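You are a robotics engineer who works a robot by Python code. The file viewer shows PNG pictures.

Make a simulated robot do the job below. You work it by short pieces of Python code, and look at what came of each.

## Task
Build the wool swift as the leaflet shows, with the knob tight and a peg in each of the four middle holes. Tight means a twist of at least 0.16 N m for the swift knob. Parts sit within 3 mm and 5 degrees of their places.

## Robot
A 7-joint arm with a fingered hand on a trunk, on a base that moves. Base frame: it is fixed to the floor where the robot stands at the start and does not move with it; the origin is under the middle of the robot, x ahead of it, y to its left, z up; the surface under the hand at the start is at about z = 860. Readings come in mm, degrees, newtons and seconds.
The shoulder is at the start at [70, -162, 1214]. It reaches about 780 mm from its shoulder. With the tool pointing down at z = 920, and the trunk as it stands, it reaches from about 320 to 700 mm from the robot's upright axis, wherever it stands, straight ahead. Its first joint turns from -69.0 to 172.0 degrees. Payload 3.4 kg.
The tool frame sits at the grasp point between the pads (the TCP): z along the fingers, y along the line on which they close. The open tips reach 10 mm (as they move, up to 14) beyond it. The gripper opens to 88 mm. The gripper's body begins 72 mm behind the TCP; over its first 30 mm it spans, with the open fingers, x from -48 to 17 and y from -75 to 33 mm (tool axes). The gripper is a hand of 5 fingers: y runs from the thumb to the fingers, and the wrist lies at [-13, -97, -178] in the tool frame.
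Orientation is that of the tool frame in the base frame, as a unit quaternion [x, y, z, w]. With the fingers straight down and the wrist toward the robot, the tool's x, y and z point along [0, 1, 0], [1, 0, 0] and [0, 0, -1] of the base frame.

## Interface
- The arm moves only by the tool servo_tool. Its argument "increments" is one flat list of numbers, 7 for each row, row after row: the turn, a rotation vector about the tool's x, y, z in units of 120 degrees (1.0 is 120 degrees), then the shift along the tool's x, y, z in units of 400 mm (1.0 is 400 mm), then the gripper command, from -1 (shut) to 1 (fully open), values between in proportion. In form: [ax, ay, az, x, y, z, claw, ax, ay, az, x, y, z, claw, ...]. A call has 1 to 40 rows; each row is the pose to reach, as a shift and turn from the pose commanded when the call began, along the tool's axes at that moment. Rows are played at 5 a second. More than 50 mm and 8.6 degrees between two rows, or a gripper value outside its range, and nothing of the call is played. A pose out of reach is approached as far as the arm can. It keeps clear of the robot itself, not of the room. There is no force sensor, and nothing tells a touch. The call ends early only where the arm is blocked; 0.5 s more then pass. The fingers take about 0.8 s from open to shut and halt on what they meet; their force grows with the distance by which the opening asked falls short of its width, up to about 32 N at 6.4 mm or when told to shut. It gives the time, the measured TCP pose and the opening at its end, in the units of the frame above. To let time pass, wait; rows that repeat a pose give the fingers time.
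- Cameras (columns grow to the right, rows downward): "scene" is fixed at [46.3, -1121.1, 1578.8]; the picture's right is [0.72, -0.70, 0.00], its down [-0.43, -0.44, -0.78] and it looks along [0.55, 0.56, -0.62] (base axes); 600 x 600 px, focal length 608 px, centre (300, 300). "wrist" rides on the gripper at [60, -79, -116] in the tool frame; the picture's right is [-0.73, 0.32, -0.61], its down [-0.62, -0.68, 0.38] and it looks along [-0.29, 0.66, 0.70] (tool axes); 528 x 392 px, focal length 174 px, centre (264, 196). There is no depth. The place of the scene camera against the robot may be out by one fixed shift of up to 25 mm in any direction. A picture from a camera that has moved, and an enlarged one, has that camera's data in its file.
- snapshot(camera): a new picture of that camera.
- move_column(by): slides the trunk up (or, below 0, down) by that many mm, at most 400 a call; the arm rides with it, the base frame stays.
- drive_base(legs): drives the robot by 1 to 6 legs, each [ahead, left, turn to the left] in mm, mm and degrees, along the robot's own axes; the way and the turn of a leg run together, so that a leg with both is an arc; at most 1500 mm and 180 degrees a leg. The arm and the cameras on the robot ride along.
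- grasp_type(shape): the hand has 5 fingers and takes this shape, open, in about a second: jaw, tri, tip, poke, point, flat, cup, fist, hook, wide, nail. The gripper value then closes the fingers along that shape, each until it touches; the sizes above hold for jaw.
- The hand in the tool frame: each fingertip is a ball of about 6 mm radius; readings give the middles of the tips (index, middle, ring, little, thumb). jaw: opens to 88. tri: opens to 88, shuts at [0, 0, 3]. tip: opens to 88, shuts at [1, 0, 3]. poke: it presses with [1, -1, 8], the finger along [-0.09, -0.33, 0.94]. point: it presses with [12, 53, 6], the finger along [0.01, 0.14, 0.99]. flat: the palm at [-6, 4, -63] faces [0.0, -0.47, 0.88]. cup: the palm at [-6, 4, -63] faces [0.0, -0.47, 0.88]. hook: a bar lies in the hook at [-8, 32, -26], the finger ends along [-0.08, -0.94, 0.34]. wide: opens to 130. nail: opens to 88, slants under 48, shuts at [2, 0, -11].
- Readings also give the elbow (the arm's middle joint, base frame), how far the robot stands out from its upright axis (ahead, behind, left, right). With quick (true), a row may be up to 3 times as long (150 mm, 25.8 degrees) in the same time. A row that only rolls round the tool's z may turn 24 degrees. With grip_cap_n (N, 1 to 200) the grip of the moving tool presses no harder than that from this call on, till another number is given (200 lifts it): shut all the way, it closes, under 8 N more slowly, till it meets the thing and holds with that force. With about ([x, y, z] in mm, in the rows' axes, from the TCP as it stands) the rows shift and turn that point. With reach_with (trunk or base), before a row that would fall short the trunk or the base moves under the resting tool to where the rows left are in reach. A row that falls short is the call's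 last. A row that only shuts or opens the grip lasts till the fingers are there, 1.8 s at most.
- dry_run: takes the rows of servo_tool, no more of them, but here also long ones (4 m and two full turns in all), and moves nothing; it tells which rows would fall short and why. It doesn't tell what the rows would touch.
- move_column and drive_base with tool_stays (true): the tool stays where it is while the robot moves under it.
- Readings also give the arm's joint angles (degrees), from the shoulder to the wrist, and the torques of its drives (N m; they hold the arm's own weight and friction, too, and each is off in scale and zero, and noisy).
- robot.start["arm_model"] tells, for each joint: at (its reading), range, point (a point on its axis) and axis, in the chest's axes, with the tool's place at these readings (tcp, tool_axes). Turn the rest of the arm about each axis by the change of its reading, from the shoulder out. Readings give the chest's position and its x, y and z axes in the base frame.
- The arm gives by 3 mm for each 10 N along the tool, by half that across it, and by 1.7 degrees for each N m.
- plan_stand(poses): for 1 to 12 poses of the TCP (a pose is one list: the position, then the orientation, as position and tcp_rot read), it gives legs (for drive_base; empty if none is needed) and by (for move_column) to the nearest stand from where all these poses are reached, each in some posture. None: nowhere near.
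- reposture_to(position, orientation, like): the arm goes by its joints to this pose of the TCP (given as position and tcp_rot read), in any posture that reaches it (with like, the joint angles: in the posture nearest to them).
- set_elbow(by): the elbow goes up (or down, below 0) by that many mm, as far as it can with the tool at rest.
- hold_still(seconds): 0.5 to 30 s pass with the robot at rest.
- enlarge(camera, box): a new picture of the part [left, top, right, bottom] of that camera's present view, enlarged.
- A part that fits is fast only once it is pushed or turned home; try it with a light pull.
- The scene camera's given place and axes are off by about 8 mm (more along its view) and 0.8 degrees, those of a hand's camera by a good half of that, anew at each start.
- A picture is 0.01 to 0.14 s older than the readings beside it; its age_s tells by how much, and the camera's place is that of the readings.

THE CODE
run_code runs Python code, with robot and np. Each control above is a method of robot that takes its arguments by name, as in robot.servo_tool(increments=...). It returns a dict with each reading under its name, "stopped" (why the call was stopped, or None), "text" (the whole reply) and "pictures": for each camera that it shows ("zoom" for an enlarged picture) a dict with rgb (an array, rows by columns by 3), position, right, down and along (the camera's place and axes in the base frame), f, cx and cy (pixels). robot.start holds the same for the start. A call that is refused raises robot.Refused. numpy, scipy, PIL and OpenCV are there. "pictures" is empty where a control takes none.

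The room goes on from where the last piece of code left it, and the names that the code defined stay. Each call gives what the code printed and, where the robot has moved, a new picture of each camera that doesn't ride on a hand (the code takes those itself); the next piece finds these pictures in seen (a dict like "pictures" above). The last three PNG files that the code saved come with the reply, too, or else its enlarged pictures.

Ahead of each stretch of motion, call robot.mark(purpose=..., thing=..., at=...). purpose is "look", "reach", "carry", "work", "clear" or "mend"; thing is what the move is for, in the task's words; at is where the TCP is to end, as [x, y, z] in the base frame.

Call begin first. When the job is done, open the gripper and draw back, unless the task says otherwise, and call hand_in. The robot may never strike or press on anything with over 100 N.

Request:
begin()

```text
The code runs in /workdir/runs/start0.
time_s: 0.0
position: [486.4, -251.9, 1187.8]
tcp_rot: [0.707, 0.707, 0.0, -0.001]
gripper_width: 87.6
shape: jaw
fingertips: [[4.4, 48.9, 1.4], [-8.9, 50.0, 3.0], [-22.7, 50.0, 0.6], [-36.2, 48.8, -16.1], [0.9, -49.9, 0.9]]
joint angles: [-18.1, 131.5, 24.1, 112.1, 100.5, -47.6, 46.1]
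joint torques: [8.33, 7.26, 4.24, -2.06, -0.15, 0.36, 0.02]
elbow: [161.8, -387.7, 1407.1]
trunk travel left (down, up): [-700.0, 240.0]
robot x, y, heading: [3.6, 0.6, 0.1]
stands out: [551.0, 261.0, 261.0, 464.0]
chest position: [0.9, -1.2, 1215.2]
chest axes: [[1.0, 0.0, -0.0002], [0.0, 1.0, 0.001], [0.0002, -0.001, 1.0]]
at 0 s; pictures: scene
```

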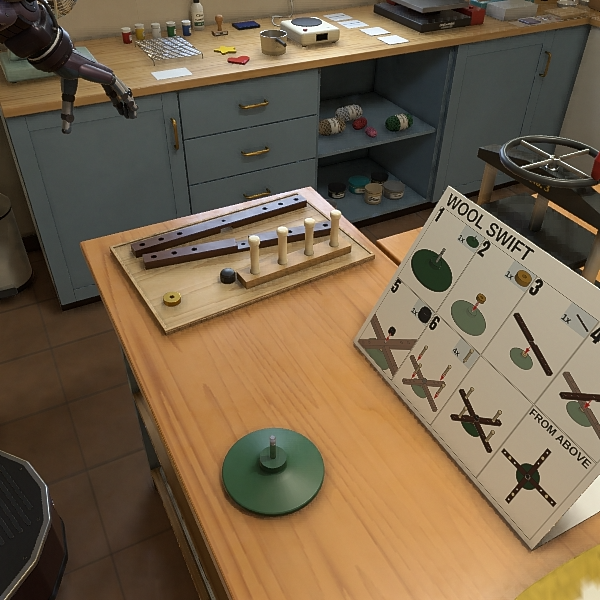

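```python
import numpy as np, cv2
from PIL import Image
print(robot.start.keys())
print(robot.start['arm_model'])
def save(p,name): Image.fromarray(np.asarray(p['rgb']).astype('uint8')).save(name)
r=robot.enlarge(camera='scene',box=[340,170,600,430]); save(r['pictures']['zoom'],'a.png')
r=robot.enlarge(camera='scene',box=[380,330,600,550]); save(r['pictures']['zoom'],'b.png')
r=robot.enlarge(camera='scene',box=[100,130,390,420]); save(r['pictures']['zoom'],'c.png')
print({k:v for k,v in r['pictures']['zoom'].items() if k!='rgb'}, r['pictures']['zoom']['rgb'].shape)
```

```text
dict_keys(['stopped', 'text', 'time_s', 'position', 'tcp_rot', 'gripper_width', 'shape', 'fingertips', 'joint angles', 'joint torques', 'elbow', 'trunk travel left (down, up)', 'robot x, y, heading', 'stands out', 'chest position', 'chest axes', 'pictures', 'arm_model'])
{'at': [-18.11, 131.47, 24.1, 112.09, 100.54, -47.62, 46.11], 'range': [[-66.0, 170.0], [-23.0, 147.0], [-147.0, 147.0], [2.0, 144.0], [-164.0, 164.0], [-81.0, 81.0], [-172.0, 172.0]], 'point': [[69.8, -93.9, -1.0], [69.8, -160.5, -0.9], [88.8, -229.9, 57.5], [160.8, -384.1, 193.9], [244.6, -356.5, 191.4], [389.2, -262.1, 150.5], [422.3, -262.1, 106.6]], 'axis': [[0.0, -1.0, 0.001], [-0.9505, 0.0003, 0.3106], [0.2057, -0.7487, 0.6301], [-0.1757, 0.6052, 0.7765], [0.8147, 0.5321, -0.2304], [0.5754, -0.6928, 0.4345], [0.602, -0.0008, -0.7985]], 'slides': [False, False, False, False, False, False, False], 'tcp': [486.2, -249.6, -27.3], 'tool_axes': [[-0.0001, 1.0, -0.001], [1.0, 0.0001, 0.0003], [0.0003, -0.001, -1.0]]}
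{'position': array([   46.3, -1121.1,  1578.8]), 'right': array([ 0.7155, -0.6986,  0.    ]), 'down': array([-0.4338, -0.4442, -0.7839]), 'along': array([ 0.5477,  0.5609, -0.6209]), 'f': 1257.5, 'cx': 413.8, 'cy': 351.7, 'age_s': 0.047} (600, 600, 3)
at 0 s; pictures: a.png, b.png, c.png
```

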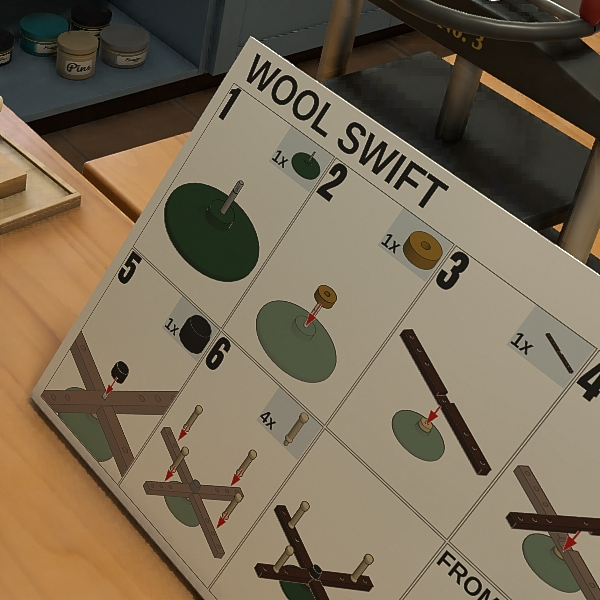

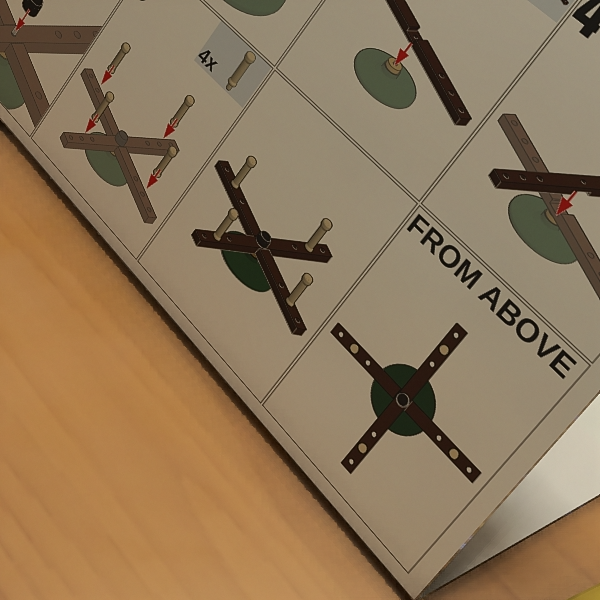

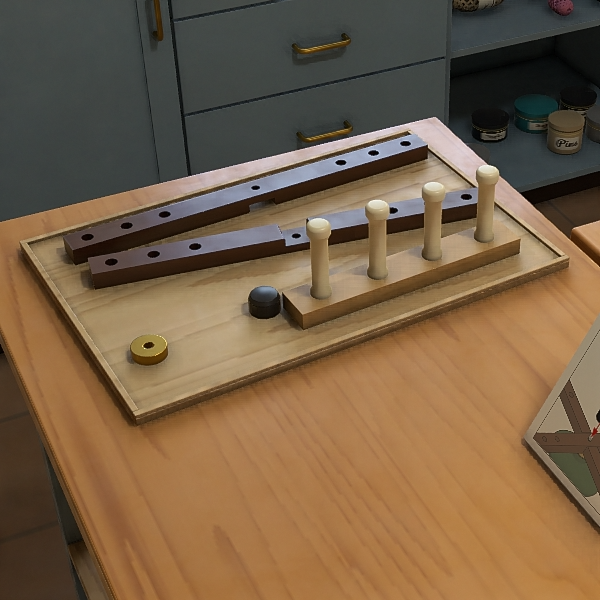

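```python
Z={}
def zoom(name,box,cam='scene'):
    r=robot.enlarge(camera=cam,box=box); p=r['pictures']['zoom']; Z[name]=p; save(p,name+'.png'); return p
zoom('a',[215,415,335,535]); zoom('b',[120,215,220,315]); zoom('c',[200,195,300,295])
print({k:v for k,v in robot.start['pictures']['scene'].items() if k!='rgb'})
print(robot.start['pictures'].keys())
```

```text
{'position': array([   46.3, -1121.1,  1578.8]), 'right': array([ 0.7155, -0.6986,  0.    ]), 'down': array([-0.4338, -0.4442, -0.7839]), 'along': array([ 0.5477,  0.5609, -0.6209]), 'f': 607.8, 'cx': 300.0, 'cy': 300.0, 'age_s': 0.047}
dict_keys(['scene', 'wrist'])
at 0 s; pictures: a.png, b.png, c.png
```

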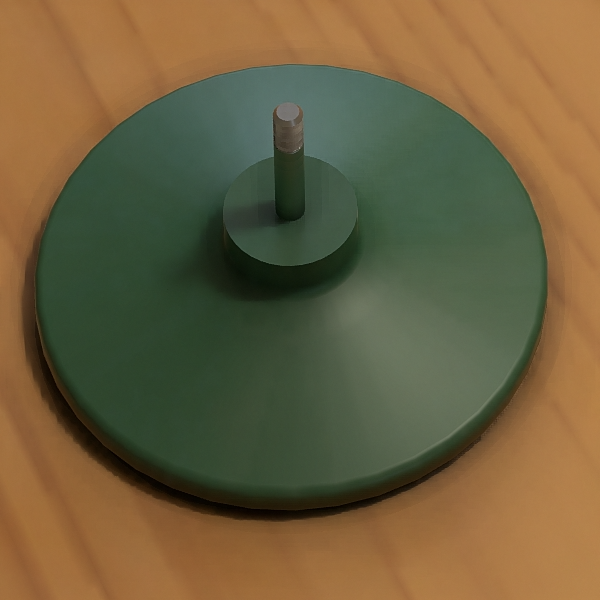

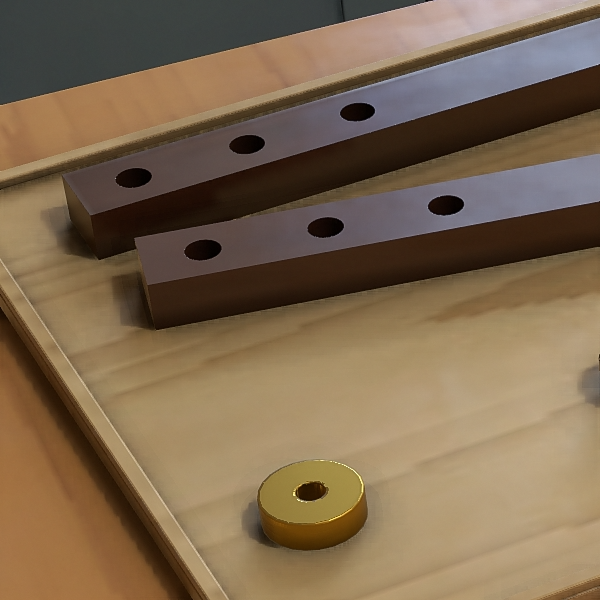

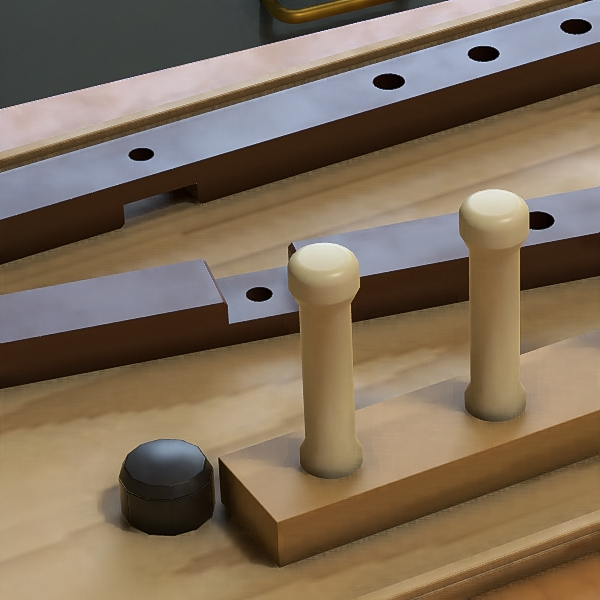

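```python
zoom('d',[270,180,370,280]); zoom('e',[345,280,465,400])
r=robot.snapshot(camera='wrist'); W0=r['pictures']['wrist']; save(W0,'w.png'); print({k:v for k,v in W0.items() if k!='rgb'})
```

```text
{'position': array([ 406.8, -191.7, 1305.7]), 'right': array([ 0.3222, -0.727 ,  0.6063]), 'down': array([-0.6809, -0.6229, -0.3852]), 'along': array([ 0.6577, -0.2887, -0.6958]), 'f': 174.5, 'cx': 264.0, 'cy': 196.0, 'age_s': 0.043}
at 0 s; pictures: d.png, e.png, w.png
```

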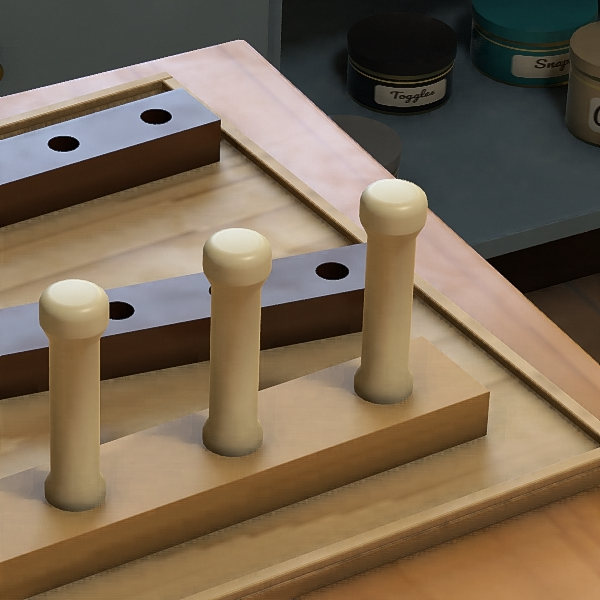

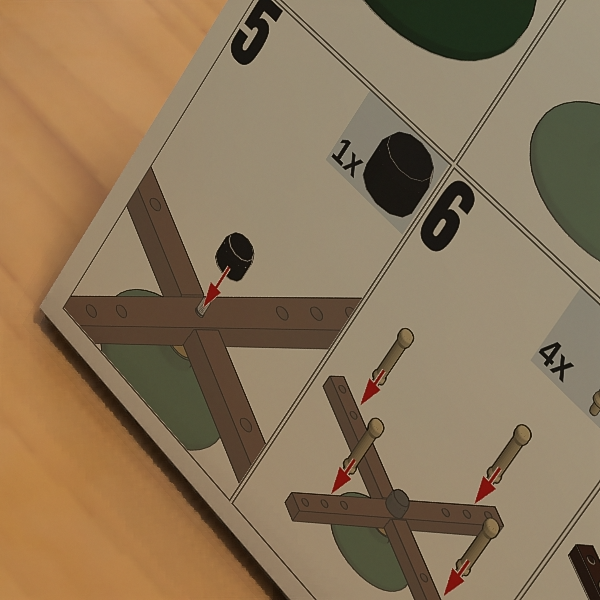

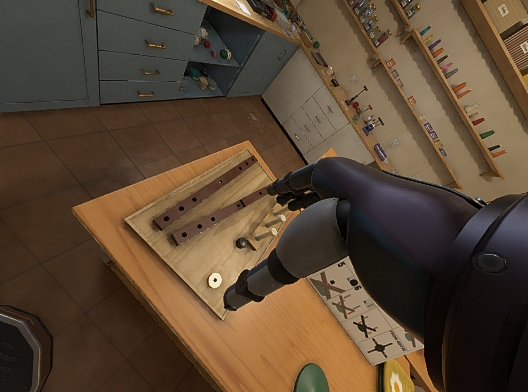

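```python
zoom('w1',[120,140,300,320],'wrist'); zoom('f',[440,230,600,390]); zoom('g',[420,310,500,390])
print(Z['w1']['rgb'].shape)
```

```text
(392, 528, 3)
at 0 s; pictures: w1.png, f.png, g.png
```

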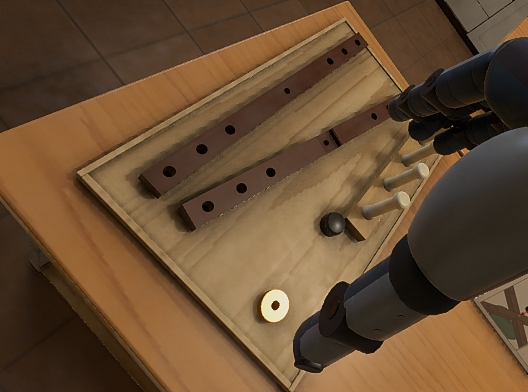

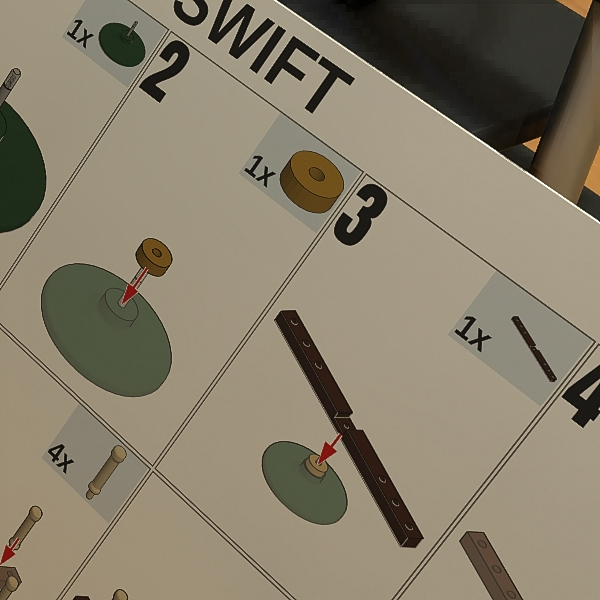

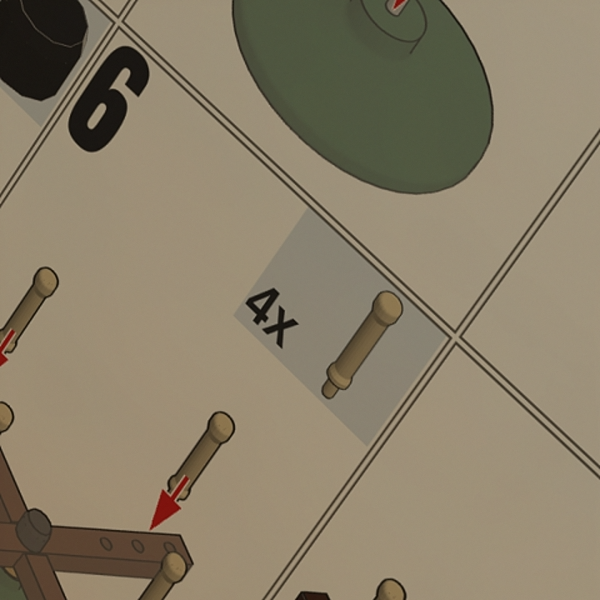

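```python
from scipy.spatial.transform import Rotation as Rot
def ray(p,u,v):
    d=np.array(p['along'])+np.array(p['right'])*(u-p['cx'])/p['f']+np.array(p['down'])*(v-p['cy'])/p['f']
    return np.array(p['position'],float), d/np.linalg.norm(d)
def onz(p,u,v,z):
    o,d=ray(p,u,v); return o+d*(z-o[2])/d[2]
def proj(p,X):
    q=np.array(X,float)-p['position']; z=q@p['along']
    return np.stack([p['cx']+p['f']*(q@p['right'])/z, p['cy']+p['f']*(q@p['down'])/z],-1)
def tri(obs):
    A=np.zeros((3,3));b=np.zeros(3)
    for p,u,v in obs:
        o,d=ray(p,u,v);M=np.eye(3)-np.outer(d,d);A+=M;b+=M@o
    X=np.linalg.solve(A,b)
    return X,[round(float(np.linalg.norm(np.cross(X-ray(p,u,v)[0],ray(p,u,v)[1]))),1) for p,u,v in obs]
np.set_printoptions(precision=2,suppress=True,linewidth=150)
for k in Z: print(k,Z[k]['f'],Z[k]['cx'],Z[k]['cy'])
zoom('w2',[145,185,233,250],'wrist'); zoom('w3',[195,145,283,210],'wrist'); zoom('w4',[195,225,283,290],'wrist')
print(onz(Z['a'],290,210,895),onz(Z['b'],311,491,878),onz(Z['c'],259,294,878),onz(Z['c'],141,154,888))
```

```text
a 3038.8 425.0 -575.0
b 3646.6 1080.0 510.0
c 3646.6 600.0 630.0
d 3646.6 180.0 720.0
e 3038.8 -225.0 100.0
w1 380.1 381.6 122.0
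f 2279.1 -525.0 262.5
g 4558.3 -900.0 -75.0
[ 381.68 -724.82  895.  ] [ 499.71 -313.82  878.  ] [ 711.45 -268.96  878.  ] [ 731.36 -179.54  888.  ]
at 0 s; pictures: w2.png, w3.png, w4.png
```

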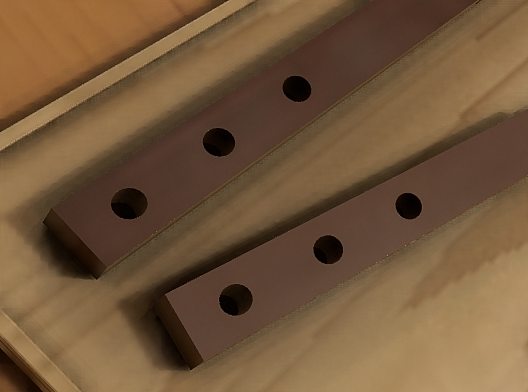

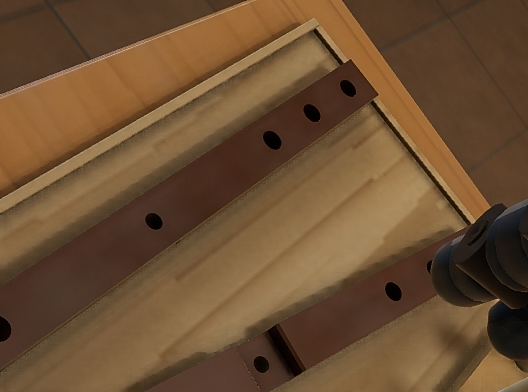

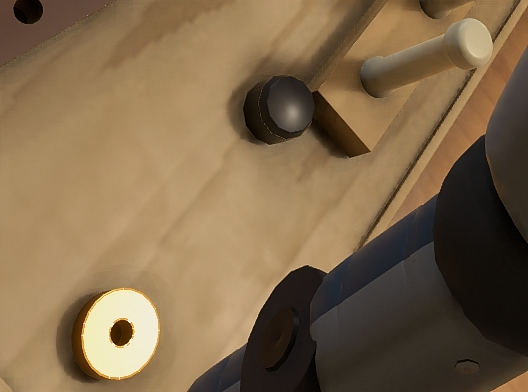

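```python
M={
'B1':[('b',133.5,177.5),('w2',129,203.5)],
'B2':[('b',247,144.5),('w2',219,142)],
'B3':[('b',357,111.5),('w2',297,89)],
'Bc':[('c',141,154.5),('w3',154,221.5)],
'B4':[('c',389,81.5),('w3',272,140)],
'B5':[('c',483.5,53.5),('w3',312,113)],
'B6':[('d',156,117),('w3',348,88)],
'A1':[('b',203,249.5),('w2',236,299.5)],
'A2':[('b',325.5,227),('w2',328,249.5)],
'A3':[('b',446,205.5),('w2',408.5,206)],
'Ac':[('c',259,294),('w3',261,364.5)],
'A4':[('d',116.5,310.5),('w3',393,291.5)],
'wash':[('b',311.5,491),('w4',121.5,332)],
'peg1':[('c',323,258),('w4',475,42)],
'knob':[('c',167,462),('w4',290,105)],
}
P={}
for k,v in M.items():
    X,e=tri([(Z[n],u,w) for n,u,w in v]); P[k]=X; print(k,X,e)
for a,b in [('B1','B2'),('B2','B3'),('B3','Bc'),('Bc','B4'),('B4','B5'),('B5','B6'),('A1','A2'),('A2','A3'),('A3','Ac'),('Ac','A4')]: print(a,b,np.linalg.norm(P[a]-P[b]))
zoom('w5',[270,327,358,392],'wrist'); zoom('h',[245,420,305,480])
```

```text
B1 [ 538.42 -176.97  917.19] [7.5, 7.5]
B2 [ 575.37 -186.39  917.75] [6.4, 6.4]
B3 [ 612.07 -195.75  918.37] [5.2, 5.2]
Bc [ 705.1  -218.59  917.79] [2.5, 2.5]
B4 [ 799.26 -241.01  916.33] [0.1, 0.1]
B5 [ 836.73 -250.23  916.02] [0.6, 0.6]
B6 [ 874.72 -259.19  915.18] [1.2, 1.2]
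A1 [ 532.59 -225.    914.36] [7.0, 7.0]
A2 [ 567.35 -241.44  914.39] [5.8, 5.8]
A3 [ 602.25 -257.97  914.01] [4.8, 4.8]
Ac [ 689.94 -299.12  903.93] [2.3, 2.3]
A4 [ 778.16 -340.48  911.15] [0.1, 0.1]
wash [ 492.88 -338.44  899.81] [6.4, 6.4]
peg1 [ 641.11 -392.51  981.44] [0.8, 0.8]
knob [ 603.6  -358.46  908.58] [3.2, 3.2]
B1 B2 38.13613731867358
B2 B3 37.885125423790285
B3 Bc 95.79692756661717
Bc B4 96.79655315811087
B4 B5 38.59358915660455
B5 B6 39.03581806767745
A1 A2 38.45221305913564
A2 A3 38.614898590102285
A3 Ac 97.39100293034018
Ac A4 97.70336670122332
at 0 s; pictures: w5.png, h.png
```

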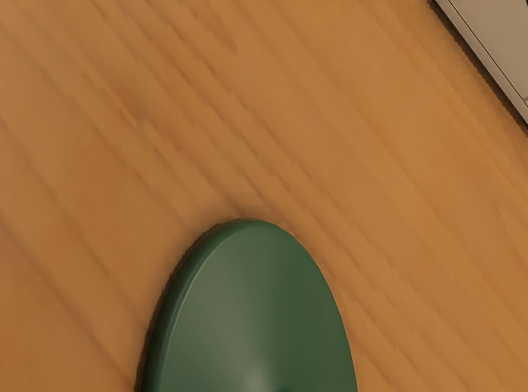

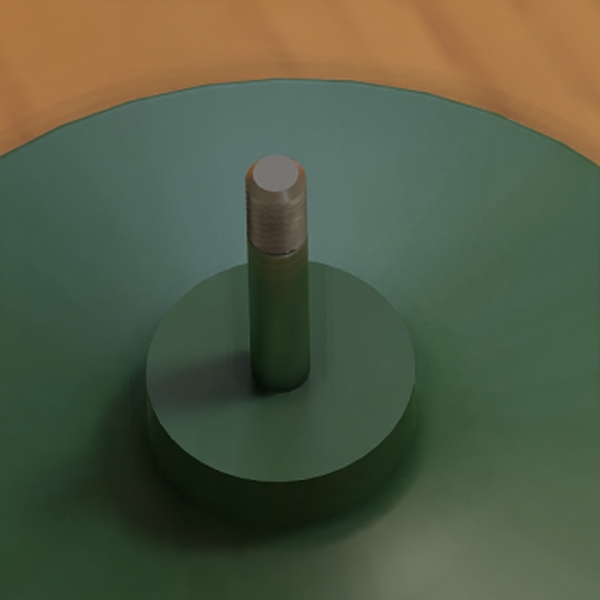

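```python
S0=robot.start['pictures']['scene']
st=robot.start
def pose(r): return np.array(r['position'],float), Rot.from_quat(r['tcp_rot']).as_matrix()
p0,R0=pose(st)
tips=np.array(st['fingertips'])@R0.T+p0
def overlay(p,pts,name,col=(255,0,0),rad=None):
    im=np.ascontiguousarray(np.asarray(p['rgb']).astype('uint8')).copy()
    for X in pts:
        u,v=proj(p,X); 
        rr=3 if rad is None else rad*p['f']/((np.array(X)-p['position'])@p['along'])
        cv2.circle(im,(int(round((u-.5)*16)),int(round((v-.5)*16))),int(rr*16),col,1,cv2.LINE_AA,4)
    Image.fromarray(im).save(name)
p=robot.enlarge(camera='scene',box=[45,50,145,150])['pictures']['zoom'];Z['hand0']=p; overlay(p,tips,'a1.png',rad=6)
p=robot.enlarge(camera='wrist',box=[190,160,400,316])['pictures']['zoom'];Z['wh0']=p; overlay(p,tips,'a2.png',rad=6)
for uv in [(80,242),(220,600),(310,187),(385,260),(354,343),(530,548),(112,247),(167,333),(375,257),(297,192)]: print(uv,onz(S0,*uv,860))
print(np.array(W0['position'])-p0, R0.T@(np.array(W0['position'])-p0), R0.T@W0['right'],R0.T@W0['down'],R0.T@W0['along'])
```

```text
(80, 242) [480.81   5.82 860.  ]
(220, 600) [ 217.05 -811.85  860.  ]
(310, 187) [1014.65 -165.05  860.  ]
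(385, 260) [ 900.2  -499.36  860.  ]
(354, 343) [ 663.31 -624.36  860.  ]
(530, 548) [  536.41 -1033.01   860.  ]
(112, 247) [520.1  -59.94 860.  ]
(167, 333) [ 444.54 -373.93  860.  ]
(375, 257) [ 893.8  -477.71  860.  ]
(297, 192) [ 973.51 -161.01  860.  ]
[-79.6  60.2 117.9] [  60.37  -79.77 -117.7 ] [-0.73  0.32 -0.61] [-0.62 -0.68  0.39] [-0.29  0.66  0.69]
at 0 s; pictures: a1.png, a2.png
```

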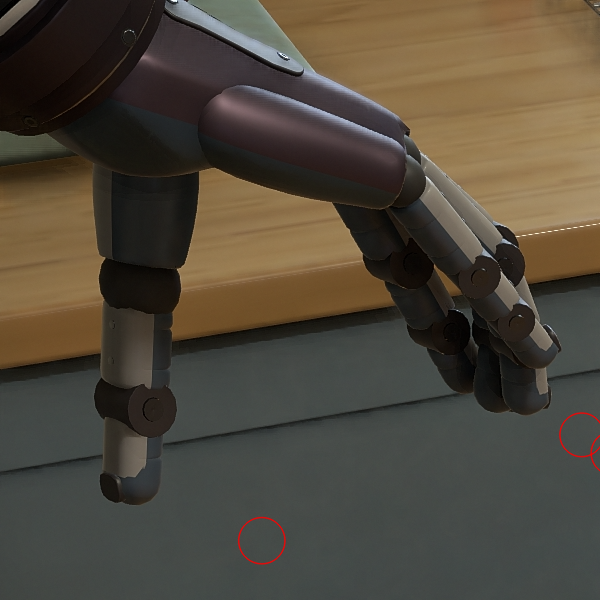

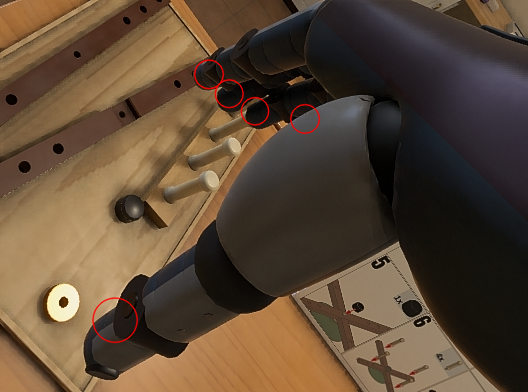

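```python
def bright(p,g=0.55):
    q=dict(p); q['rgb']=(255*(np.asarray(p['rgb'])/255.)**g).astype('uint8'); return q
p=robot.enlarge(camera='scene',box=[100,80,150,130])['pictures']['zoom'];Z['hand1']=p; overlay(bright(p),tips,'a1.png',rad=6)
p=robot.enlarge(camera='wrist',box=[200,255,288,320])['pictures']['zoom'];Z['wh1']=p; overlay(bright(p),tips,'a2.png',rad=6)
p=robot.enlarge(camera='wrist',box=[255,160,343,225])['pictures']['zoom'];Z['wh2']=p; overlay(bright(p),tips,'a3.png',rad=6)
print(proj(Z['hand0'],tips))
```

```text
[[581.78 434.87]
 [613.11 453.15]
 [640.2  459.13]
 [655.53 414.42]
 [261.78 540.68]]
at 0 s; pictures: a1.png, a2.png, a3.png
```

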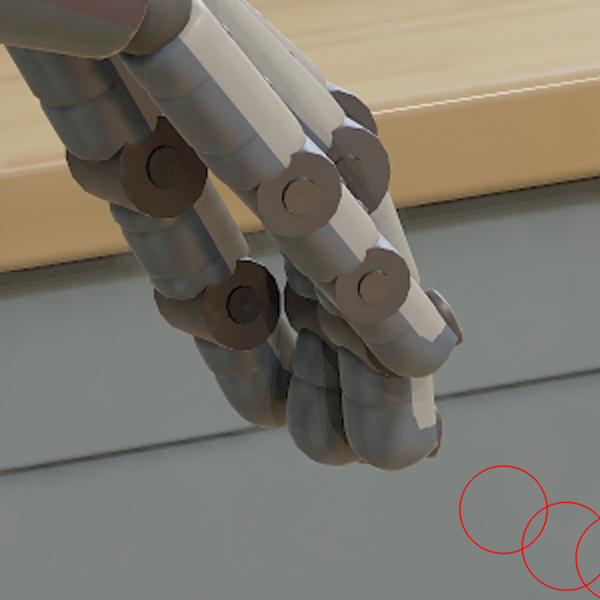

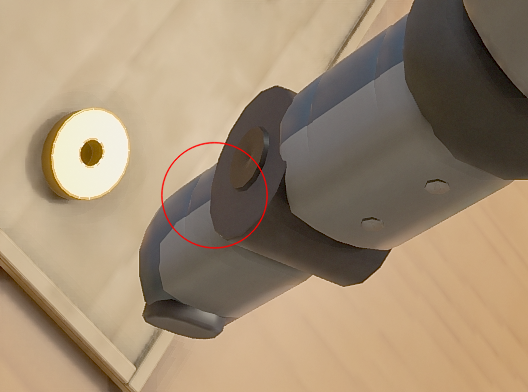

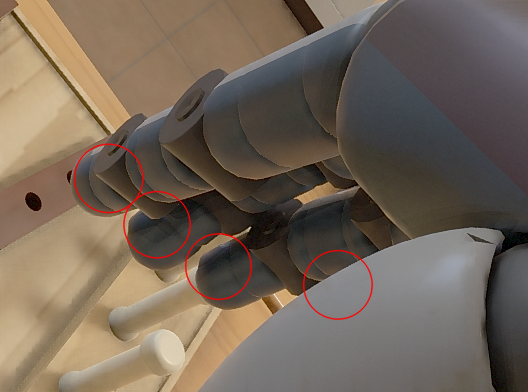

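```python
from scipy.optimize import least_squares
CAM={k:('wrist' if k.startswith('w') else 'scene') for k in Z}
def corr(p,cam,x):
    q=dict(p); B=np.array([p['right'],p['down'],p['along']],float).T
    u,s,vt=np.linalg.svd(B); B=u@vt
    d=x[:6] if cam=='scene' else x[6:12]
    q['position']=np.array(p['position'])+B@d[:3]
    B=B@Rot.from_rotvec(np.radians(d[3:])).as_matrix()
    q['right'],q['down'],q['along']=B.T
    return q
KN=[('hand1',265,383,tips[0],1.0),('hand1',331,421,tips[1],1.0),('hand1',386,424,tips[2],1.0),('hand1',418,335,tips[3],1.0),('hand0',137,481,tips[4],1.5),
    ('wh2',107,182,tips[0],1.0),('wh2',162,238,tips[1],1.0),('wh2',230,277,tips[2],1.0),('wh1',195,250,tips[4],2.5)]
LEVEL=[['B1','B2','B3','Bc','B4','B5','B6','A1','A2','A3','A4']]
SIG={'knob':4,'peg1':1.5}
def bundle(M,verbose=True):
    names=list(M); X0=np.array([tri([(Z[n],u,v) for n,u,v in M[k]])[0] for k in names])
    def res(x):
        r=list(x[:3]/18)+list(x[3:6]/0.6)+list(x[6:9]/3.5)+list(x[9:12]/0.4)
        C={n:corr(Z[n],CAM[n],x) for n in used}
        Xs=dict(zip(names,x[12:].reshape(-1,3)))
        for k in names:
            for n,u,v in M[k]:
                r+=list((proj(C[n],Xs[k])-[u,v])/(SIG.get(k,1)*max(0.7,Z[n]['f']*(0.0009 if CAM[n]=='wrist' else 0.0002))))
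        for n,u,v,X,s in KN:
            r+=list((proj(C[n],X)-[u,v])*np.linalg.norm(X-C[n]['position'])/C[n]['f']/s)
        for L in LEVEL:
            z=np.array([Xs[k][2] for k in L if k in Xs]); r+=list((z-z.mean())/0.2)
        return np.array(r)
    used={n for k in names for n,u,v in M[k]}|{k[0] for k in KN}
    s=least_squares(res,np.r_[np.zeros(12),X0.ravel()],loss='soft_l1')
    x=s.x; P=dict(zip(names,x[12:].reshape(-1,3)))
    cov=np.linalg.inv(s.jac.T@s.jac); sd=np.sqrt(np.diag(cov))
    if verbose:
        print('cost',s.cost,'scene',x[:6],'wrist',x[6:12]); print('sd',sd[:12])
        for i,k in enumerate(names): print(k,P[k],sd[12+3*i:15+3*i],[np.round(proj(corr(Z[n],CAM[n],x),P[k])-[u,v],1).tolist() for n,u,v in M[k]])
    return x[:12],P
XC,P=bundle(M)
def C(n): return corr(Z[n],CAM[n],XC)
for n,u,v,X,s in KN: print(n,proj(C(n),X)-[u,v])
```

```text
cost 8.617507209687176 scene [ 7.31  7.12  6.91 -0.38  1.17  0.09] wrist [-1.37 -1.28  5.88  0.18  0.51 -0.21]
sd [ 7.75  4.75 10.35  0.18  0.38  0.25  1.21  1.26  2.04  0.34  0.27  0.35]
B1 [ 564.25 -180.57  883.17] [2.03 2.21 3.71] [[-0.1, 0.1], [0.1, -0.2]]
B2 [ 603.49 -190.26  883.15] [2.29 2.22 3.71] [[0.1, -0.1], [-0.1, 0.1]]
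B3 [ 642.62 -199.8   883.22] [2.61 2.27 3.71] [[0.1, 0.3], [-0.3, -0.3]]
Bc [ 740.7  -223.91  883.18] [3.56 2.51 3.71] [[0.1, 0.1], [-0.3, 0.0]]
B4 [ 839.12 -247.79  883.14] [4.65 2.89 3.71] [[-0.1, -0.0], [0.2, -0.1]]
B5 [ 878.31 -257.4   883.18] [5.11 3.07 3.71] [[0.0, 0.1], [-0.1, -0.1]]
B6 [ 917.47 -267.11  883.13] [5.58 3.26 3.71] [[-0.0, -0.2], [-0.0, 0.4]]
A1 [ 556.44 -232.31  883.16] [1.83 1.87 3.7 ] [[0.0, 0.0], [-0.0, 0.0]]
A2 [ 592.87 -249.6   883.15] [2.05 1.87 3.7 ] [[-0.0, -0.0], [0.1, -0.0]]
A3 [ 629.24 -267.1   883.11] [2.34 1.92 3.7 ] [[-0.0, -0.2], [0.1, 0.3]]
Ac [ 720.49 -310.3   873.87] [3.25 2.27 3.81] [[-0.0, 0.0], [0.1, -0.1]]
A4 [ 811.43 -353.67  883.13] [4.24 2.63 3.71] [[-0.0, -0.2], [0.1, 0.3]]
wash [ 511.68 -352.06  874.76] [1.64 1.94 3.79] [[0.1, -0.0], [-0.1, 0.1]]
peg1 [ 665.49 -408.88  958.97] [2.52 2.28 2.87] [[-0.4, 0.5], [1.4, -1.3]]
knob [ 627.37 -373.07  882.69] [2.65 2.5  4.  ] [[-0.4, 0.4], [1.0, -0.9]]
hand1 [ 3.65 -3.22]
hand1 [ 1.32 -4.14]
hand1 [0.99 4.63]
hand1 [-1.34  1.54]
hand0 [-1.64 -6.89]
wh2 [2.37 6.22]
wh2 [-3.28 -2.06]
wh2 [-8.3   2.21]
wh1 [11.29 -9.86]
at 0 s; pictures: none, as the robot has not moved
```

```python
def vert(p,uv,xy):
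    o,d=ray(p,*uv); t=((np.array(xy)-o[:2])@d[:2])/(d[:2]@d[:2]); return o+t*d
Z['S0']=S0;CAM['S0']='scene'
# bar corners
cb=C('b'); 
c1=onz(cb,147,284,883.15); c2=onz(cb,135,237,883.15); print('A end',c1,c2,np.linalg.norm(c1-c2),'bottom',vert(cb,(156,329),c1[:2]))
c1=onz(cb,90,215,883.15); c2=onz(cb,63,175,883.15); print('B end',c1,c2,np.linalg.norm(c1-c2),'bottom',vert(cb,(99,258),c1[:2]))
# washer
l=onz(cb,258,497,874.8); r_=onz(cb,365,486,874.8); print('washer d',np.linalg.norm(l-r_)); f=onz(cb,313,523,874.8); print(vert(cb,(318,550),f[:2]))
print('hole',np.linalg.norm(onz(cb,295,493,874.8)-onz(cb,328,489,874.8)))
cc=C('c')
n1=onz(cc,225,304,883.15);print('notchA',n1,vert(cc,(229,324),n1[:2]), onz(cc,203,260,883.15), onz(cc,290,244,883.15))
print('c hole',np.linalg.norm(onz(cc,246,295,874)-onz(cc,273,293,874)),'peg hole',np.linalg.norm(onz(cc,373,82,883)-onz(cc,405,81,883)))
# holder
h=onz(cc,279,566,864); print('holder',h,vert(cc,(278,521),h[:2]))
for n,uv in [('c',(323,258)),('c',(495,203)),('d',(238,242)),('d',(395,193))]: print('pegtop',onz(C(n),*uv,959))
ca=C('a')
# base: rim ellipse points
rim=[(37,280),(60,200),(150,108),(295,64),(450,115),(547,260),(500,420),(290,509),(100,440)]
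for z in (860,865,870):
    Q=np.array([onz(ca,*uv,z) for uv in rim])[:,:2]; A=np.c_[2*Q,np.ones(len(Q))]; s=np.linalg.lstsq(A,(Q**2).sum(1),rcond=None)[0]; print(z,s[:2],np.sqrt(s[2]+s[:2]@s[:2]))
    if z==865: bc=s[:2]
ch=C('h'); print('hub top',vert(ch,(281,370),bc),'post top',vert(ch,(275.5,173),bc),'thread end',vert(ch,(277,233),bc))
for uv in [(80,242),(220,600),(310,187),(385,260),(354,343),(530,548),(112,247),(167,333),(375,257),(297,192)]: print(uv,onz(C('S0'),*uv,860))
print('leaflet top', tri([(C('S0'),447,186),(C('S0'),447.1,186.1)]) if False else onz(C('S0'),447,186,1080))
```

```text
A end [ 532.22 -236.02  883.15] [ 544.66 -210.68  883.15] 28.226210689364088 bottom [ 532.45 -236.14  865.12]
B end [ 541.31 -189.41  883.15] [ 548.25 -162.7   883.15] 27.602900132659357 bottom [ 541.54 -189.53  865.74]
washer d 32.146389269819345
[ 502.96 -365.24  864.22]
hole 9.92665586398951
notchA [ 699.39 -317.77  883.15] [ 700.11 -318.35  874.98] [ 711.72 -291.9   883.15] [ 739.77 -305.13  883.15]
c hole 9.266280131108502 peg hole 11.80898971155593
holder [ 632.64 -419.83  864.  ] [ 632.99 -420.12  881.73]
pegtop [ 665.71 -408.79  959.  ]
pegtop [ 725.2  -422.83  959.  ]
pegtop [ 783.65 -437.23  959.  ]
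pegtop [ 842.36 -451.75  959.  ]
860 [ 393.33 -748.06] 71.44677293911315
865 [ 390.93 -750.72] 70.9428631993888
870 [ 388.52 -753.38] 70.43895345966064
hub top [ 390.68 -750.49  893.38] post top [ 390.64 -750.46  934.81] thread end [ 390.64 -750.46  922.48]
(80, 242) [494.11 -49.61 860.  ]
(220, 600) [ 227.4  -833.81  860.  ]
(310, 187) [1014.01 -218.81  860.  ]
(385, 260) [ 901.45 -539.6   860.  ]
(354, 343) [ 667.94 -657.67  860.  ]
(530, 548) [  539.92 -1055.83   860.  ]
(112, 247) [ 531.75 -112.61  860.  ]
(167, 333) [ 455.33 -412.39  860.  ]
(375, 257) [ 895.19 -518.54  860.  ]
(297, 192) [ 973.74 -214.44  860.  ]
leaflet top [ 884.24 -658.53 1080.  ]
at 0 s; pictures: none, as the robot has not moved
```

```python
AM=robot.start['arm_model']
q_at=np.array(AM['at']); JP=np.array(AM['point']); JA=np.array(AM['axis']); JA=JA/np.linalg.norm(JA,axis=1)[:,None]; JR=np.array(AM['range'])
T_p=np.array(AM['tcp']); T_R=np.array(AM['tool_axes']).T
def rod(a,t):
    K=np.array([[0,-a[2],a[1]],[a[2],0,-a[0]],[-a[1],a[0],0]]); return np.eye(3)+np.sin(t)*K+(1-np.cos(t))*K@K
def fk(q,full=False):
    R=np.eye(3);t=np.zeros(3);pts=[];ax=[]
    for i in range(7):
        pts.append(R@JP[i]+t); ax.append(R@JA[i])
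        Ri=rod(JA[i],np.radians(q[i]-q_at[i])); ti=JP[i]-Ri@JP[i]
        t=R@ti+t; R=R@Ri
    if full: return R@T_p+t,R@T_R,np.array(pts),np.array(ax)
    return R@T_p+t,R@T_R
def Rdown(psi,tilt_y=0,tilt_x=0):
    c,s=np.cos(np.radians(psi)),np.sin(np.radians(psi))
    R=np.array([[-s,c,0],[c,s,0],[0,0,-1]]).T
    return R@Rot.from_rotvec([0,np.radians(tilt_y),0]).as_matrix()@Rot.from_rotvec([np.radians(tilt_x),0,0]).as_matrix()
def ik(p,R,q0,stand=(0,0,0,1215),it=60,mg=3):
    Rb=Rot.from_euler('z',stand[2],degrees=True).as_matrix()
    pc=Rb.T@(np.array(p)-[stand[0],stand[1],stand[3]]); Rc=Rb.T@R
    q=np.array(q0,float); mid=JR.mean(1); half=(JR[:,1]-JR[:,0])/2
    for k in range(it):
        a,B,pts,ax=fk(q,True)
        e=np.r_[pc-a,200*Rot.from_matrix(Rc@B.T).as_rotvec()]
        if np.linalg.norm(e)<0.3 and k>6: break
        J=np.r_[np.cross(ax,a-pts).T,200*ax.T]
        Ji=J.T@np.linalg.inv(J@J.T+100*np.eye(6))
        n=np.linalg.norm(e); e2=e*min(1,60/max(n,1e-9))
        g=-((q-mid)/half)**5*0.08*(k<it-15)
        dq=Ji@e2+(np.eye(7)-Ji@J)@g
        q=np.clip(q+np.degrees(dq),JR[:,0]+mg,JR[:,1]-mg)
    return q,np.linalg.norm(e)
nn=np.array([0.947,-0.322]);tt=np.array([0.322,0.947])
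def yawrange(p,stand,lo=-200,hi=200):
    Rb=stand[2]; sh=np.array(stand[:2])+Rot.from_euler('z',Rb,degrees=True).as_matrix()[:2,:2]@[70,-162]
    rad=np.degrees(np.arctan2(p[1]-sh[1],p[0]-sh[0])); c=round((rad+15)/10)*10
    q,e=ik(p,Rdown(c),q_at,stand,150)
    if e>1.5: return None
    out=[]
    for sg in (-1,1):
        qq=q;a=c
        while lo<a<hi:
            q2,e=ik(p,Rdown(a+sg*10),qq,stand,40)
            if e>1.5:break
            qq=q2;a+=sg*10
        out.append(a)
    return out
pts={'wash':(512,-352,872),'A':(745,-322,876),'B':(770,-231,876),'knob':(627,-373,876),'peg1':(666,-409,945),'peg3':(784,-437,945),'peg4':(842,-452,945),'post':(391,-750,935)}
import time;t0=time.time()
for n_,t_,h,zc in [(0,0,0,1215),(170,-150,-19,1215),(190,-100,-19,1150),(190,-150,-19,1100),(190,-200,0,1150)]:
    xy=n_*nn+t_*tt; sd=(xy[0],xy[1],h,zc)
    print(np.round(sd),{k:yawrange(np.array(v),sd) for k,v in pts.items()})
print(time.time()-t0)
```

```text
[   0.    0.    0. 1215.] {'wash': None, 'A': None, 'B': None, 'knob': None, 'peg1': None, 'peg3': None, 'peg4': None, 'post': None}
[ 113. -197.  -19. 1215.] {'wash': None, 'A': None, 'B': None, 'knob': None, 'peg1': None, 'peg3': None, 'peg4': None, 'post': [-140, 40]}
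[ 148. -156.  -19. 1150.] {'wash': None, 'A': None, 'B': None, 'knob': None, 'peg1': None, 'peg3': None, 'peg4': None, 'post': [-160, 30]}
[ 132. -203.  -19. 1100.] {'wash': None, 'A': None, 'B': None, 'knob': None, 'peg1': None, 'peg3': None, 'peg4': None, 'post': [-140, 30]}
[ 116. -251.    0. 1150.] {'wash': None, 'A': None, 'B': None, 'knob': None, 'peg1': [-10, 40], 'peg3': None, 'peg4': None, 'post': [-200, 80]}
9.20534372329712
at 0 s; pictures: none, as the robot has not moved
```

```python
print(fk(q_at))
print(ik(np.array([512,-352,872]),Rdown(0),q_at,(0,0,0,1215),150))
def ik(p,R,q0,stand=(0,0,0,1215),it=60,mg=0):
    Rb=Rot.from_euler('z',stand[2],degrees=True).as_matrix()
    pc=Rb.T@(np.array(p)-[stand[0],stand[1],stand[3]]); Rc=Rb.T@R
    mid=JR.mean(1); half=(JR[:,1]-JR[:,0])/2
    def f(q):
        a,B=fk(q); return np.r_[a-pc,200*Rot.from_matrix(B@Rc.T).as_rotvec(),0.6*((q-mid)/half)**3]
    def jac(q):
        a,B,pts,ax=fk(q,True)
        return np.r_[np.radians(np.r_[np.cross(ax,a-pts).T,200*ax.T]),np.diag(1.8*((q-mid)/half)**2/half)]
    s=least_squares(f,np.clip(q0,JR[:,0]+mg+.01,JR[:,1]-mg-.01),jac,bounds=(JR[:,0]+mg,JR[:,1]-mg),max_nfev=it)
    return s.x,np.linalg.norm(s.fun[:6])
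print(ik(np.array([512,-352,872]),Rdown(0),q_at,(0,0,0,1215),150))
for n_,t_,h,zc in [(0,0,0,1215),(170,-150,-19,1215),(190,-100,-19,1150),(190,-150,-19,1100),(190,-200,0,1150)]:
    xy=n_*nn+t_*tt; sd=(xy[0],xy[1],h,zc)
    print(np.round(sd),{k:yawrange(np.array(v),sd) for k,v in pts.items()})
```

```text
(array([ 486.2, -249.6,  -27.3]), array([[-0.,  1.,  0.],
       [ 1.,  0., -0.],
       [-0.,  0., -1.]]))
(array([-63.  , 128.65,  14.42,  94.01,  12.27, -13.38, 115.36]), np.float64(48.50964586329751))
(array([-66.  , 138.68,   2.15,  93.54, -26.15, -14.74, 164.47]), np.float64(0.14160093848199334))
[   0.    0.    0. 1215.] {'wash': [-20, 0], 'A': None, 'B': None, 'knob': None, 'peg1': None, 'peg3': None, 'peg4': None, 'post': None}
[ 113. -197.  -19. 1215.] {'wash': None, 'A': None, 'B': None, 'knob': None, 'peg1': None, 'peg3': None, 'peg4': None, 'post': [-150, 40]}
[ 148. -156.  -19. 1150.] {'wash': None, 'A': None, 'B': None, 'knob': None, 'peg1': None, 'peg3': None, 'peg4': None, 'post': [-170, 50]}
[ 132. -203.  -19. 1100.] {'wash': None, 'A': None, 'B': None, 'knob': None, 'peg1': None, 'peg3': None, 'peg4': None, 'post': [-160, 60]}
[ 116. -251.    0. 1150.] {'wash': None, 'A': None, 'B': None, 'knob': [10, 60], 'peg1': [-30, 80], 'peg3': None, 'peg4': None, 'post': [-200, 90]}
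at 0 s; pictures: none, as the robot has not moved
```

```python
seeds=[q_at,np.array([-40,110,20,90,40,-20,90.]),np.array([-20,100,40,80,90,-40,20.]),np.array([0,90,70,70,90,-50,-20.])]
def reach(p,R,stand,mg=2):
    best=(None,1e9)
    for s in seeds:
        q,e=ik(p,R,s,stand,40,mg)
        if e<best[1]: best=(q,e)
        if e<1: break
    return best
def yawset(p,stand,step=20):
    return [a for a in range(-180,140,step) if reach(np.array(p),Rdown(a),stand)[1]<1]
t0=time.time()
for n_,t_,h,zc in [(190,-150,10,1080),(190,-150,30,1080),(190,-200,20,1020)]:
    xy=n_*nn+t_*tt; sd=(xy[0],xy[1],h,zc)
    print(np.round(sd))
    for k,v in pts.items():
        y=yawset(v,sd); print('   ',k,(y[0],y[-1],len(y)) if y else None)
print(time.time()-t0)
```

```text
[ 132. -203.   10. 1080.]
    wash (-180, 120, 5)
    A (-60, 60, 6)
    B None
    knob (-60, 120, 10)
    peg1 (-60, 100, 9)
    peg3 (-60, 60, 7)
    peg4 (-60, 20, 4)
    post (-180, 20, 11)
[ 132. -203.   30. 1080.]
    wash (-180, 120, 6)
    A (-80, 100, 10)
    B (-60, 100, 9)
    knob (-180, 120, 14)
    peg1 (-100, 100, 11)
    peg3 (-100, 60, 9)
    peg4 (-80, 40, 7)
    post (-180, -40, 7)
[ 116. -251.   20. 1020.]
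    wash (-180, 120, 5)
    A (-60, 100, 9)
    B (0, 60, 4)
    knob (-60, 120, 10)
    peg1 (-60, 100, 9)
    peg3 (-60, 60, 7)
    peg4 (-40, 40, 5)
    post (-180, 40, 8)
59.96883273124695
at 0 s; pictures: none, as the robot has not moved
```

```python
KS=np.array([[[0,-a[2],a[1]],[a[2],0,-a[0]],[-a[1],a[0],0]] for a in JA]); KK=KS@KS
def bfk(Q):
    N=len(Q); R=np.tile(np.eye(3),(N,1,1)); t=np.zeros((N,3)); pts=np.zeros((N,7,3)); ax=np.zeros((N,7,3))
    th=np.radians(Q-q_at)
    for i in range(7):
        pts[:,i]=R@JP[i]+t; ax[:,i]=R@JA[i]
        Ri=np.eye(3)+np.sin(th[:,i])[:,None,None]*KS[i]+(1-np.cos(th[:,i]))[:,None,None]*KK[i]
        R=R@Ri; t=pts[:,i]-R@JP[i]
    return R@T_p+t,R@T_R,pts,ax
def bik(Pc,Rc,Q,it=50,mg=5):
    Q=Q.copy(); lo=JR[:,0]+mg; hi=JR[:,1]-mg
    for k in range(it):
        a,B,pts,ax=bfk(Q)
        e=np.c_[Pc-a,200*Rot.from_matrix(Rc@B.transpose(0,2,1)).as_rotvec()]
        n=np.linalg.norm(e,axis=1); e=e*np.minimum(1,100/np.maximum(n,1e-9))[:,None]
        J=np.concatenate([np.cross(ax,a[:,None]-pts),200*ax],2).transpose(0,2,1)
        for _ in range(2):
            dq=(J.transpose(0,2,1)@np.linalg.solve(J@J.transpose(0,2,1)+60*np.eye(6),e[:,:,None]))[:,:,0]
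            blk=((Q<=lo+1e-6)&(dq<0))|((Q>=hi-1e-6)&(dq>0)); J=J*(~blk)[:,None,:]
        Q=np.clip(Q+np.degrees(dq),lo,hi)
    return Q,n,pts
def tochest(p,R,sd):
    Rb=Rot.from_euler('z',sd[2],degrees=True).as_matrix(); return Rb.T@(np.array(p,float)-[sd[0],sd[1],sd[3]]),Rb.T@R
SEED=np.array([q_at,[-40,110,20,90,40,-20,90],[10,70,60,80,100,-50,20],[30,50,40,90,130,-50,0],[-30,80,0,120,100,-50,60],[-20,120,40,80,40,-50,-60]],float)
def table(sd,pts,yaws=np.arange(-180,180,15)):
    L=[(k,y) for k in pts for y in yaws]
    pr=[tochest(pts[k],Rdown(y),sd) for k,y in L]
    Pc=np.repeat(np.array([a for a,b in pr]),len(SEED),0);Rc=np.repeat(np.array([b for a,b in pr]),len(SEED),0)
    Q,n,pp=bik(Pc,Rc,np.tile(SEED,(len(L),1)))
    ok=((n<1)&(Q[:,5]<0)).reshape(len(pts),len(yaws),-1).any(2); ok2=((n<1)).reshape(len(pts),len(yaws),-1).any(2)
    print(np.round(sd)); print('       '+''.join('|' if y%90==0 else ' ' for y in yaws))
    for k,o,o2 in zip(pts,ok,ok2): print('%6s '%k+''.join('#' if a else ('+' if b else '.') for a,b in zip(o,o2)))
pts={'wash':(512,-352,872),'A':(745,-322,876),'B':(770,-231,876),'knob':(627,-373,876),'peg1':(666,-409,950),'peg4':(842,-452,950),'post':(391,-750,935),'hfar':(440,-882,1010),'hnear':(342,-618,1010)}
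t0=time.time()
for n_,t_,h,zc in [(175,-150,0,1100),(175,-150,15,1100),(175,-150,15,1160),(175,-150,25,1160),(175,-220,10,1120),(175,-100,10,1120),(175,-150,25,1215)]:
    xy=n_*nn+t_*tt; table((xy[0],xy[1],h,zc),pts)
print(time.time()-t0)
```

```text
[ 117. -198.    0. 1100.]
       |     |     |     |     
  wash ..............##########
     A ........##########......
     B .........#########......
  knob ........#############...
  peg1 ........###########.....
  peg4 ..........###...........
  post ################........
  hfar ...##########...........
 hnear ....#......######+......
[ 117. -198.   15. 1100.]
       |     |     |     |     
  wash ##..............########
     A ........###########.....
     B ........###########.....
  knob ........#############+..
  peg1 ........###########+....
  peg4 ........#######.........
  post .###############........
  hfar ...#########............
 hnear ........................
[ 117. -198.   15. 1160.]
       |     |     |     |     
  wash #..............#########
     A .......############.....
     B ........###########.....
  knob .........#############..
  peg1 .......#############....
  peg4 ........#######.........
  post ################.......#
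  hfar ...##########...........
 hnear ..##...........++##+++++
[ 117. -198.   25. 1160.]
       |     |     |     |     
  wash #####..........#########
     A .....##..###########....
     B ......#.###########.....
  knob .#....################..
  peg1 .....###############....
  peg4 .........######.........
  post +###########+###.......+
  hfar ...#########............
 hnear ............+++++++.++++
[  95. -265.   10. 1120.]
       |     |     |     |     
  wash ...............########.
     A ........###########.....
     B .........########.......
  knob ........#############...
  peg1 .........###########....
  peg4 .........#####..........
  post #################+.....+
  hfar ..############..........
 hnear .............######+....
[ 134. -151.   10. 1120.]
       |     |     |     |     
  wash ###............#########
     A .....#..###########.....
     B ........###########.....
  knob .......##############...
  peg1 ....#..############.....
  peg4 ........######..........
  post ###############.........
  hfar ....#######.............
 hnear .....#.........##.......
[ 117. -198.   25. 1215.]
       |     |     |     |     
  wash ..............##########
     A .....###############....
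     B ......#############.....
  knob .#...#....#############.
  peg1 ....################+...
  peg4 ...........####.........
  post +###############.......+
  hfar ...#########............
 hnear +###.........+++++####++
12.28653883934021
at 0 s; pictures: none, as the robot has not moved
```

```python
table((0,0,0,1115),{'wash':pts['wash'],'washup':(512,-352,1000)})
pts={'A':(745,-322,876),'Aup':(745,-322,1000),'B':(770,-231,876),'Bup':(770,-231,1000),'knob':(627,-373,876),'peg1':(666,-409,950),'peg4':(842,-452,950),'peg4u':(842,-452,990),'post':(391,-750,935),'postu':(391,-750,1000),'h1':(439,-617,1010),'h2':(523,-798,1010),'h3':(343,-883,1010),'h4':(258,-702,1010)}
for n_,t_,h,zc in [(175,-120,8,1115),(175,-120,8,1060),(175,-130,14,1115),(180,-100,5,1115)]:
    xy=n_*nn+t_*tt; table((xy[0],xy[1],h,zc),pts)
zoom('k1',[210,255,260,305]);CAM['k1']='scene'
zoom('k2',[0,300,300,600]);CAM['k2']='scene'
```

```text
[   0    0    0 1115]
       |     |     |     |     
  wash .......###########......
washup ....#..###########......
[ 127. -170.    8. 1115.]
       |     |     |     |     
     A ........###########.....
   Aup .........#########......
     B ........###########.....
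   Bup .........#########......
  knob ........#############...
  peg1 ........###########.....
  peg4 ........######..........
 peg4u ........######..........
  post ###############+........
 postu .##############.........
    h1 ....#############.......
    h2 ...###########..........
    h3 ..##########............
    h4 ....##....+++++.........
[ 127. -170.    8. 1060.]
       |     |     |     |     
     A ........###########.....
   Aup ..........########......
     B ........###########.....
   Bup .........#########......
  knob ........############+...
  peg1 ........###########.....
  peg4 ........######..........
 peg4u .........#####..........
  post .##############.........
 postu ..############..........
    h1 .....###########+.......
    h2 ....#########...........
    h3 ..##########............
    h4 ....#...................
[ 124. -179.   14. 1115.]
       |     |     |     |     
     A .....#..###########.....
   Aup ..........#########.....
     B ........###########.....
   Bup .........##########.....
  knob .......##############+..
  peg1 .......############+....
  peg4 ........#######.........
 peg4u .........######.........
  post .##############+........
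 postu .##############.........
    h1 ....#############+......
    h2 ...###########..........
    h3 ..##########............
    h4 .....#....++++........+.
[ 138. -153.    5. 1115.]
       |     |     |     |     
     A .......############.....
   Aup ........##########......
     B ........###########.....
   Bup .........#########......
  knob ........#############...
  peg1 ........###########.....
  peg4 ........######..........
 peg4u ........######..........
  post ###############.........
 postu .##############.........
    h1 ...##############.......
    h2 ...##########...........
    h3 ..##########............
    h4 #...##....++++#.........
at 0 s; pictures: k1.png, k2.png
```

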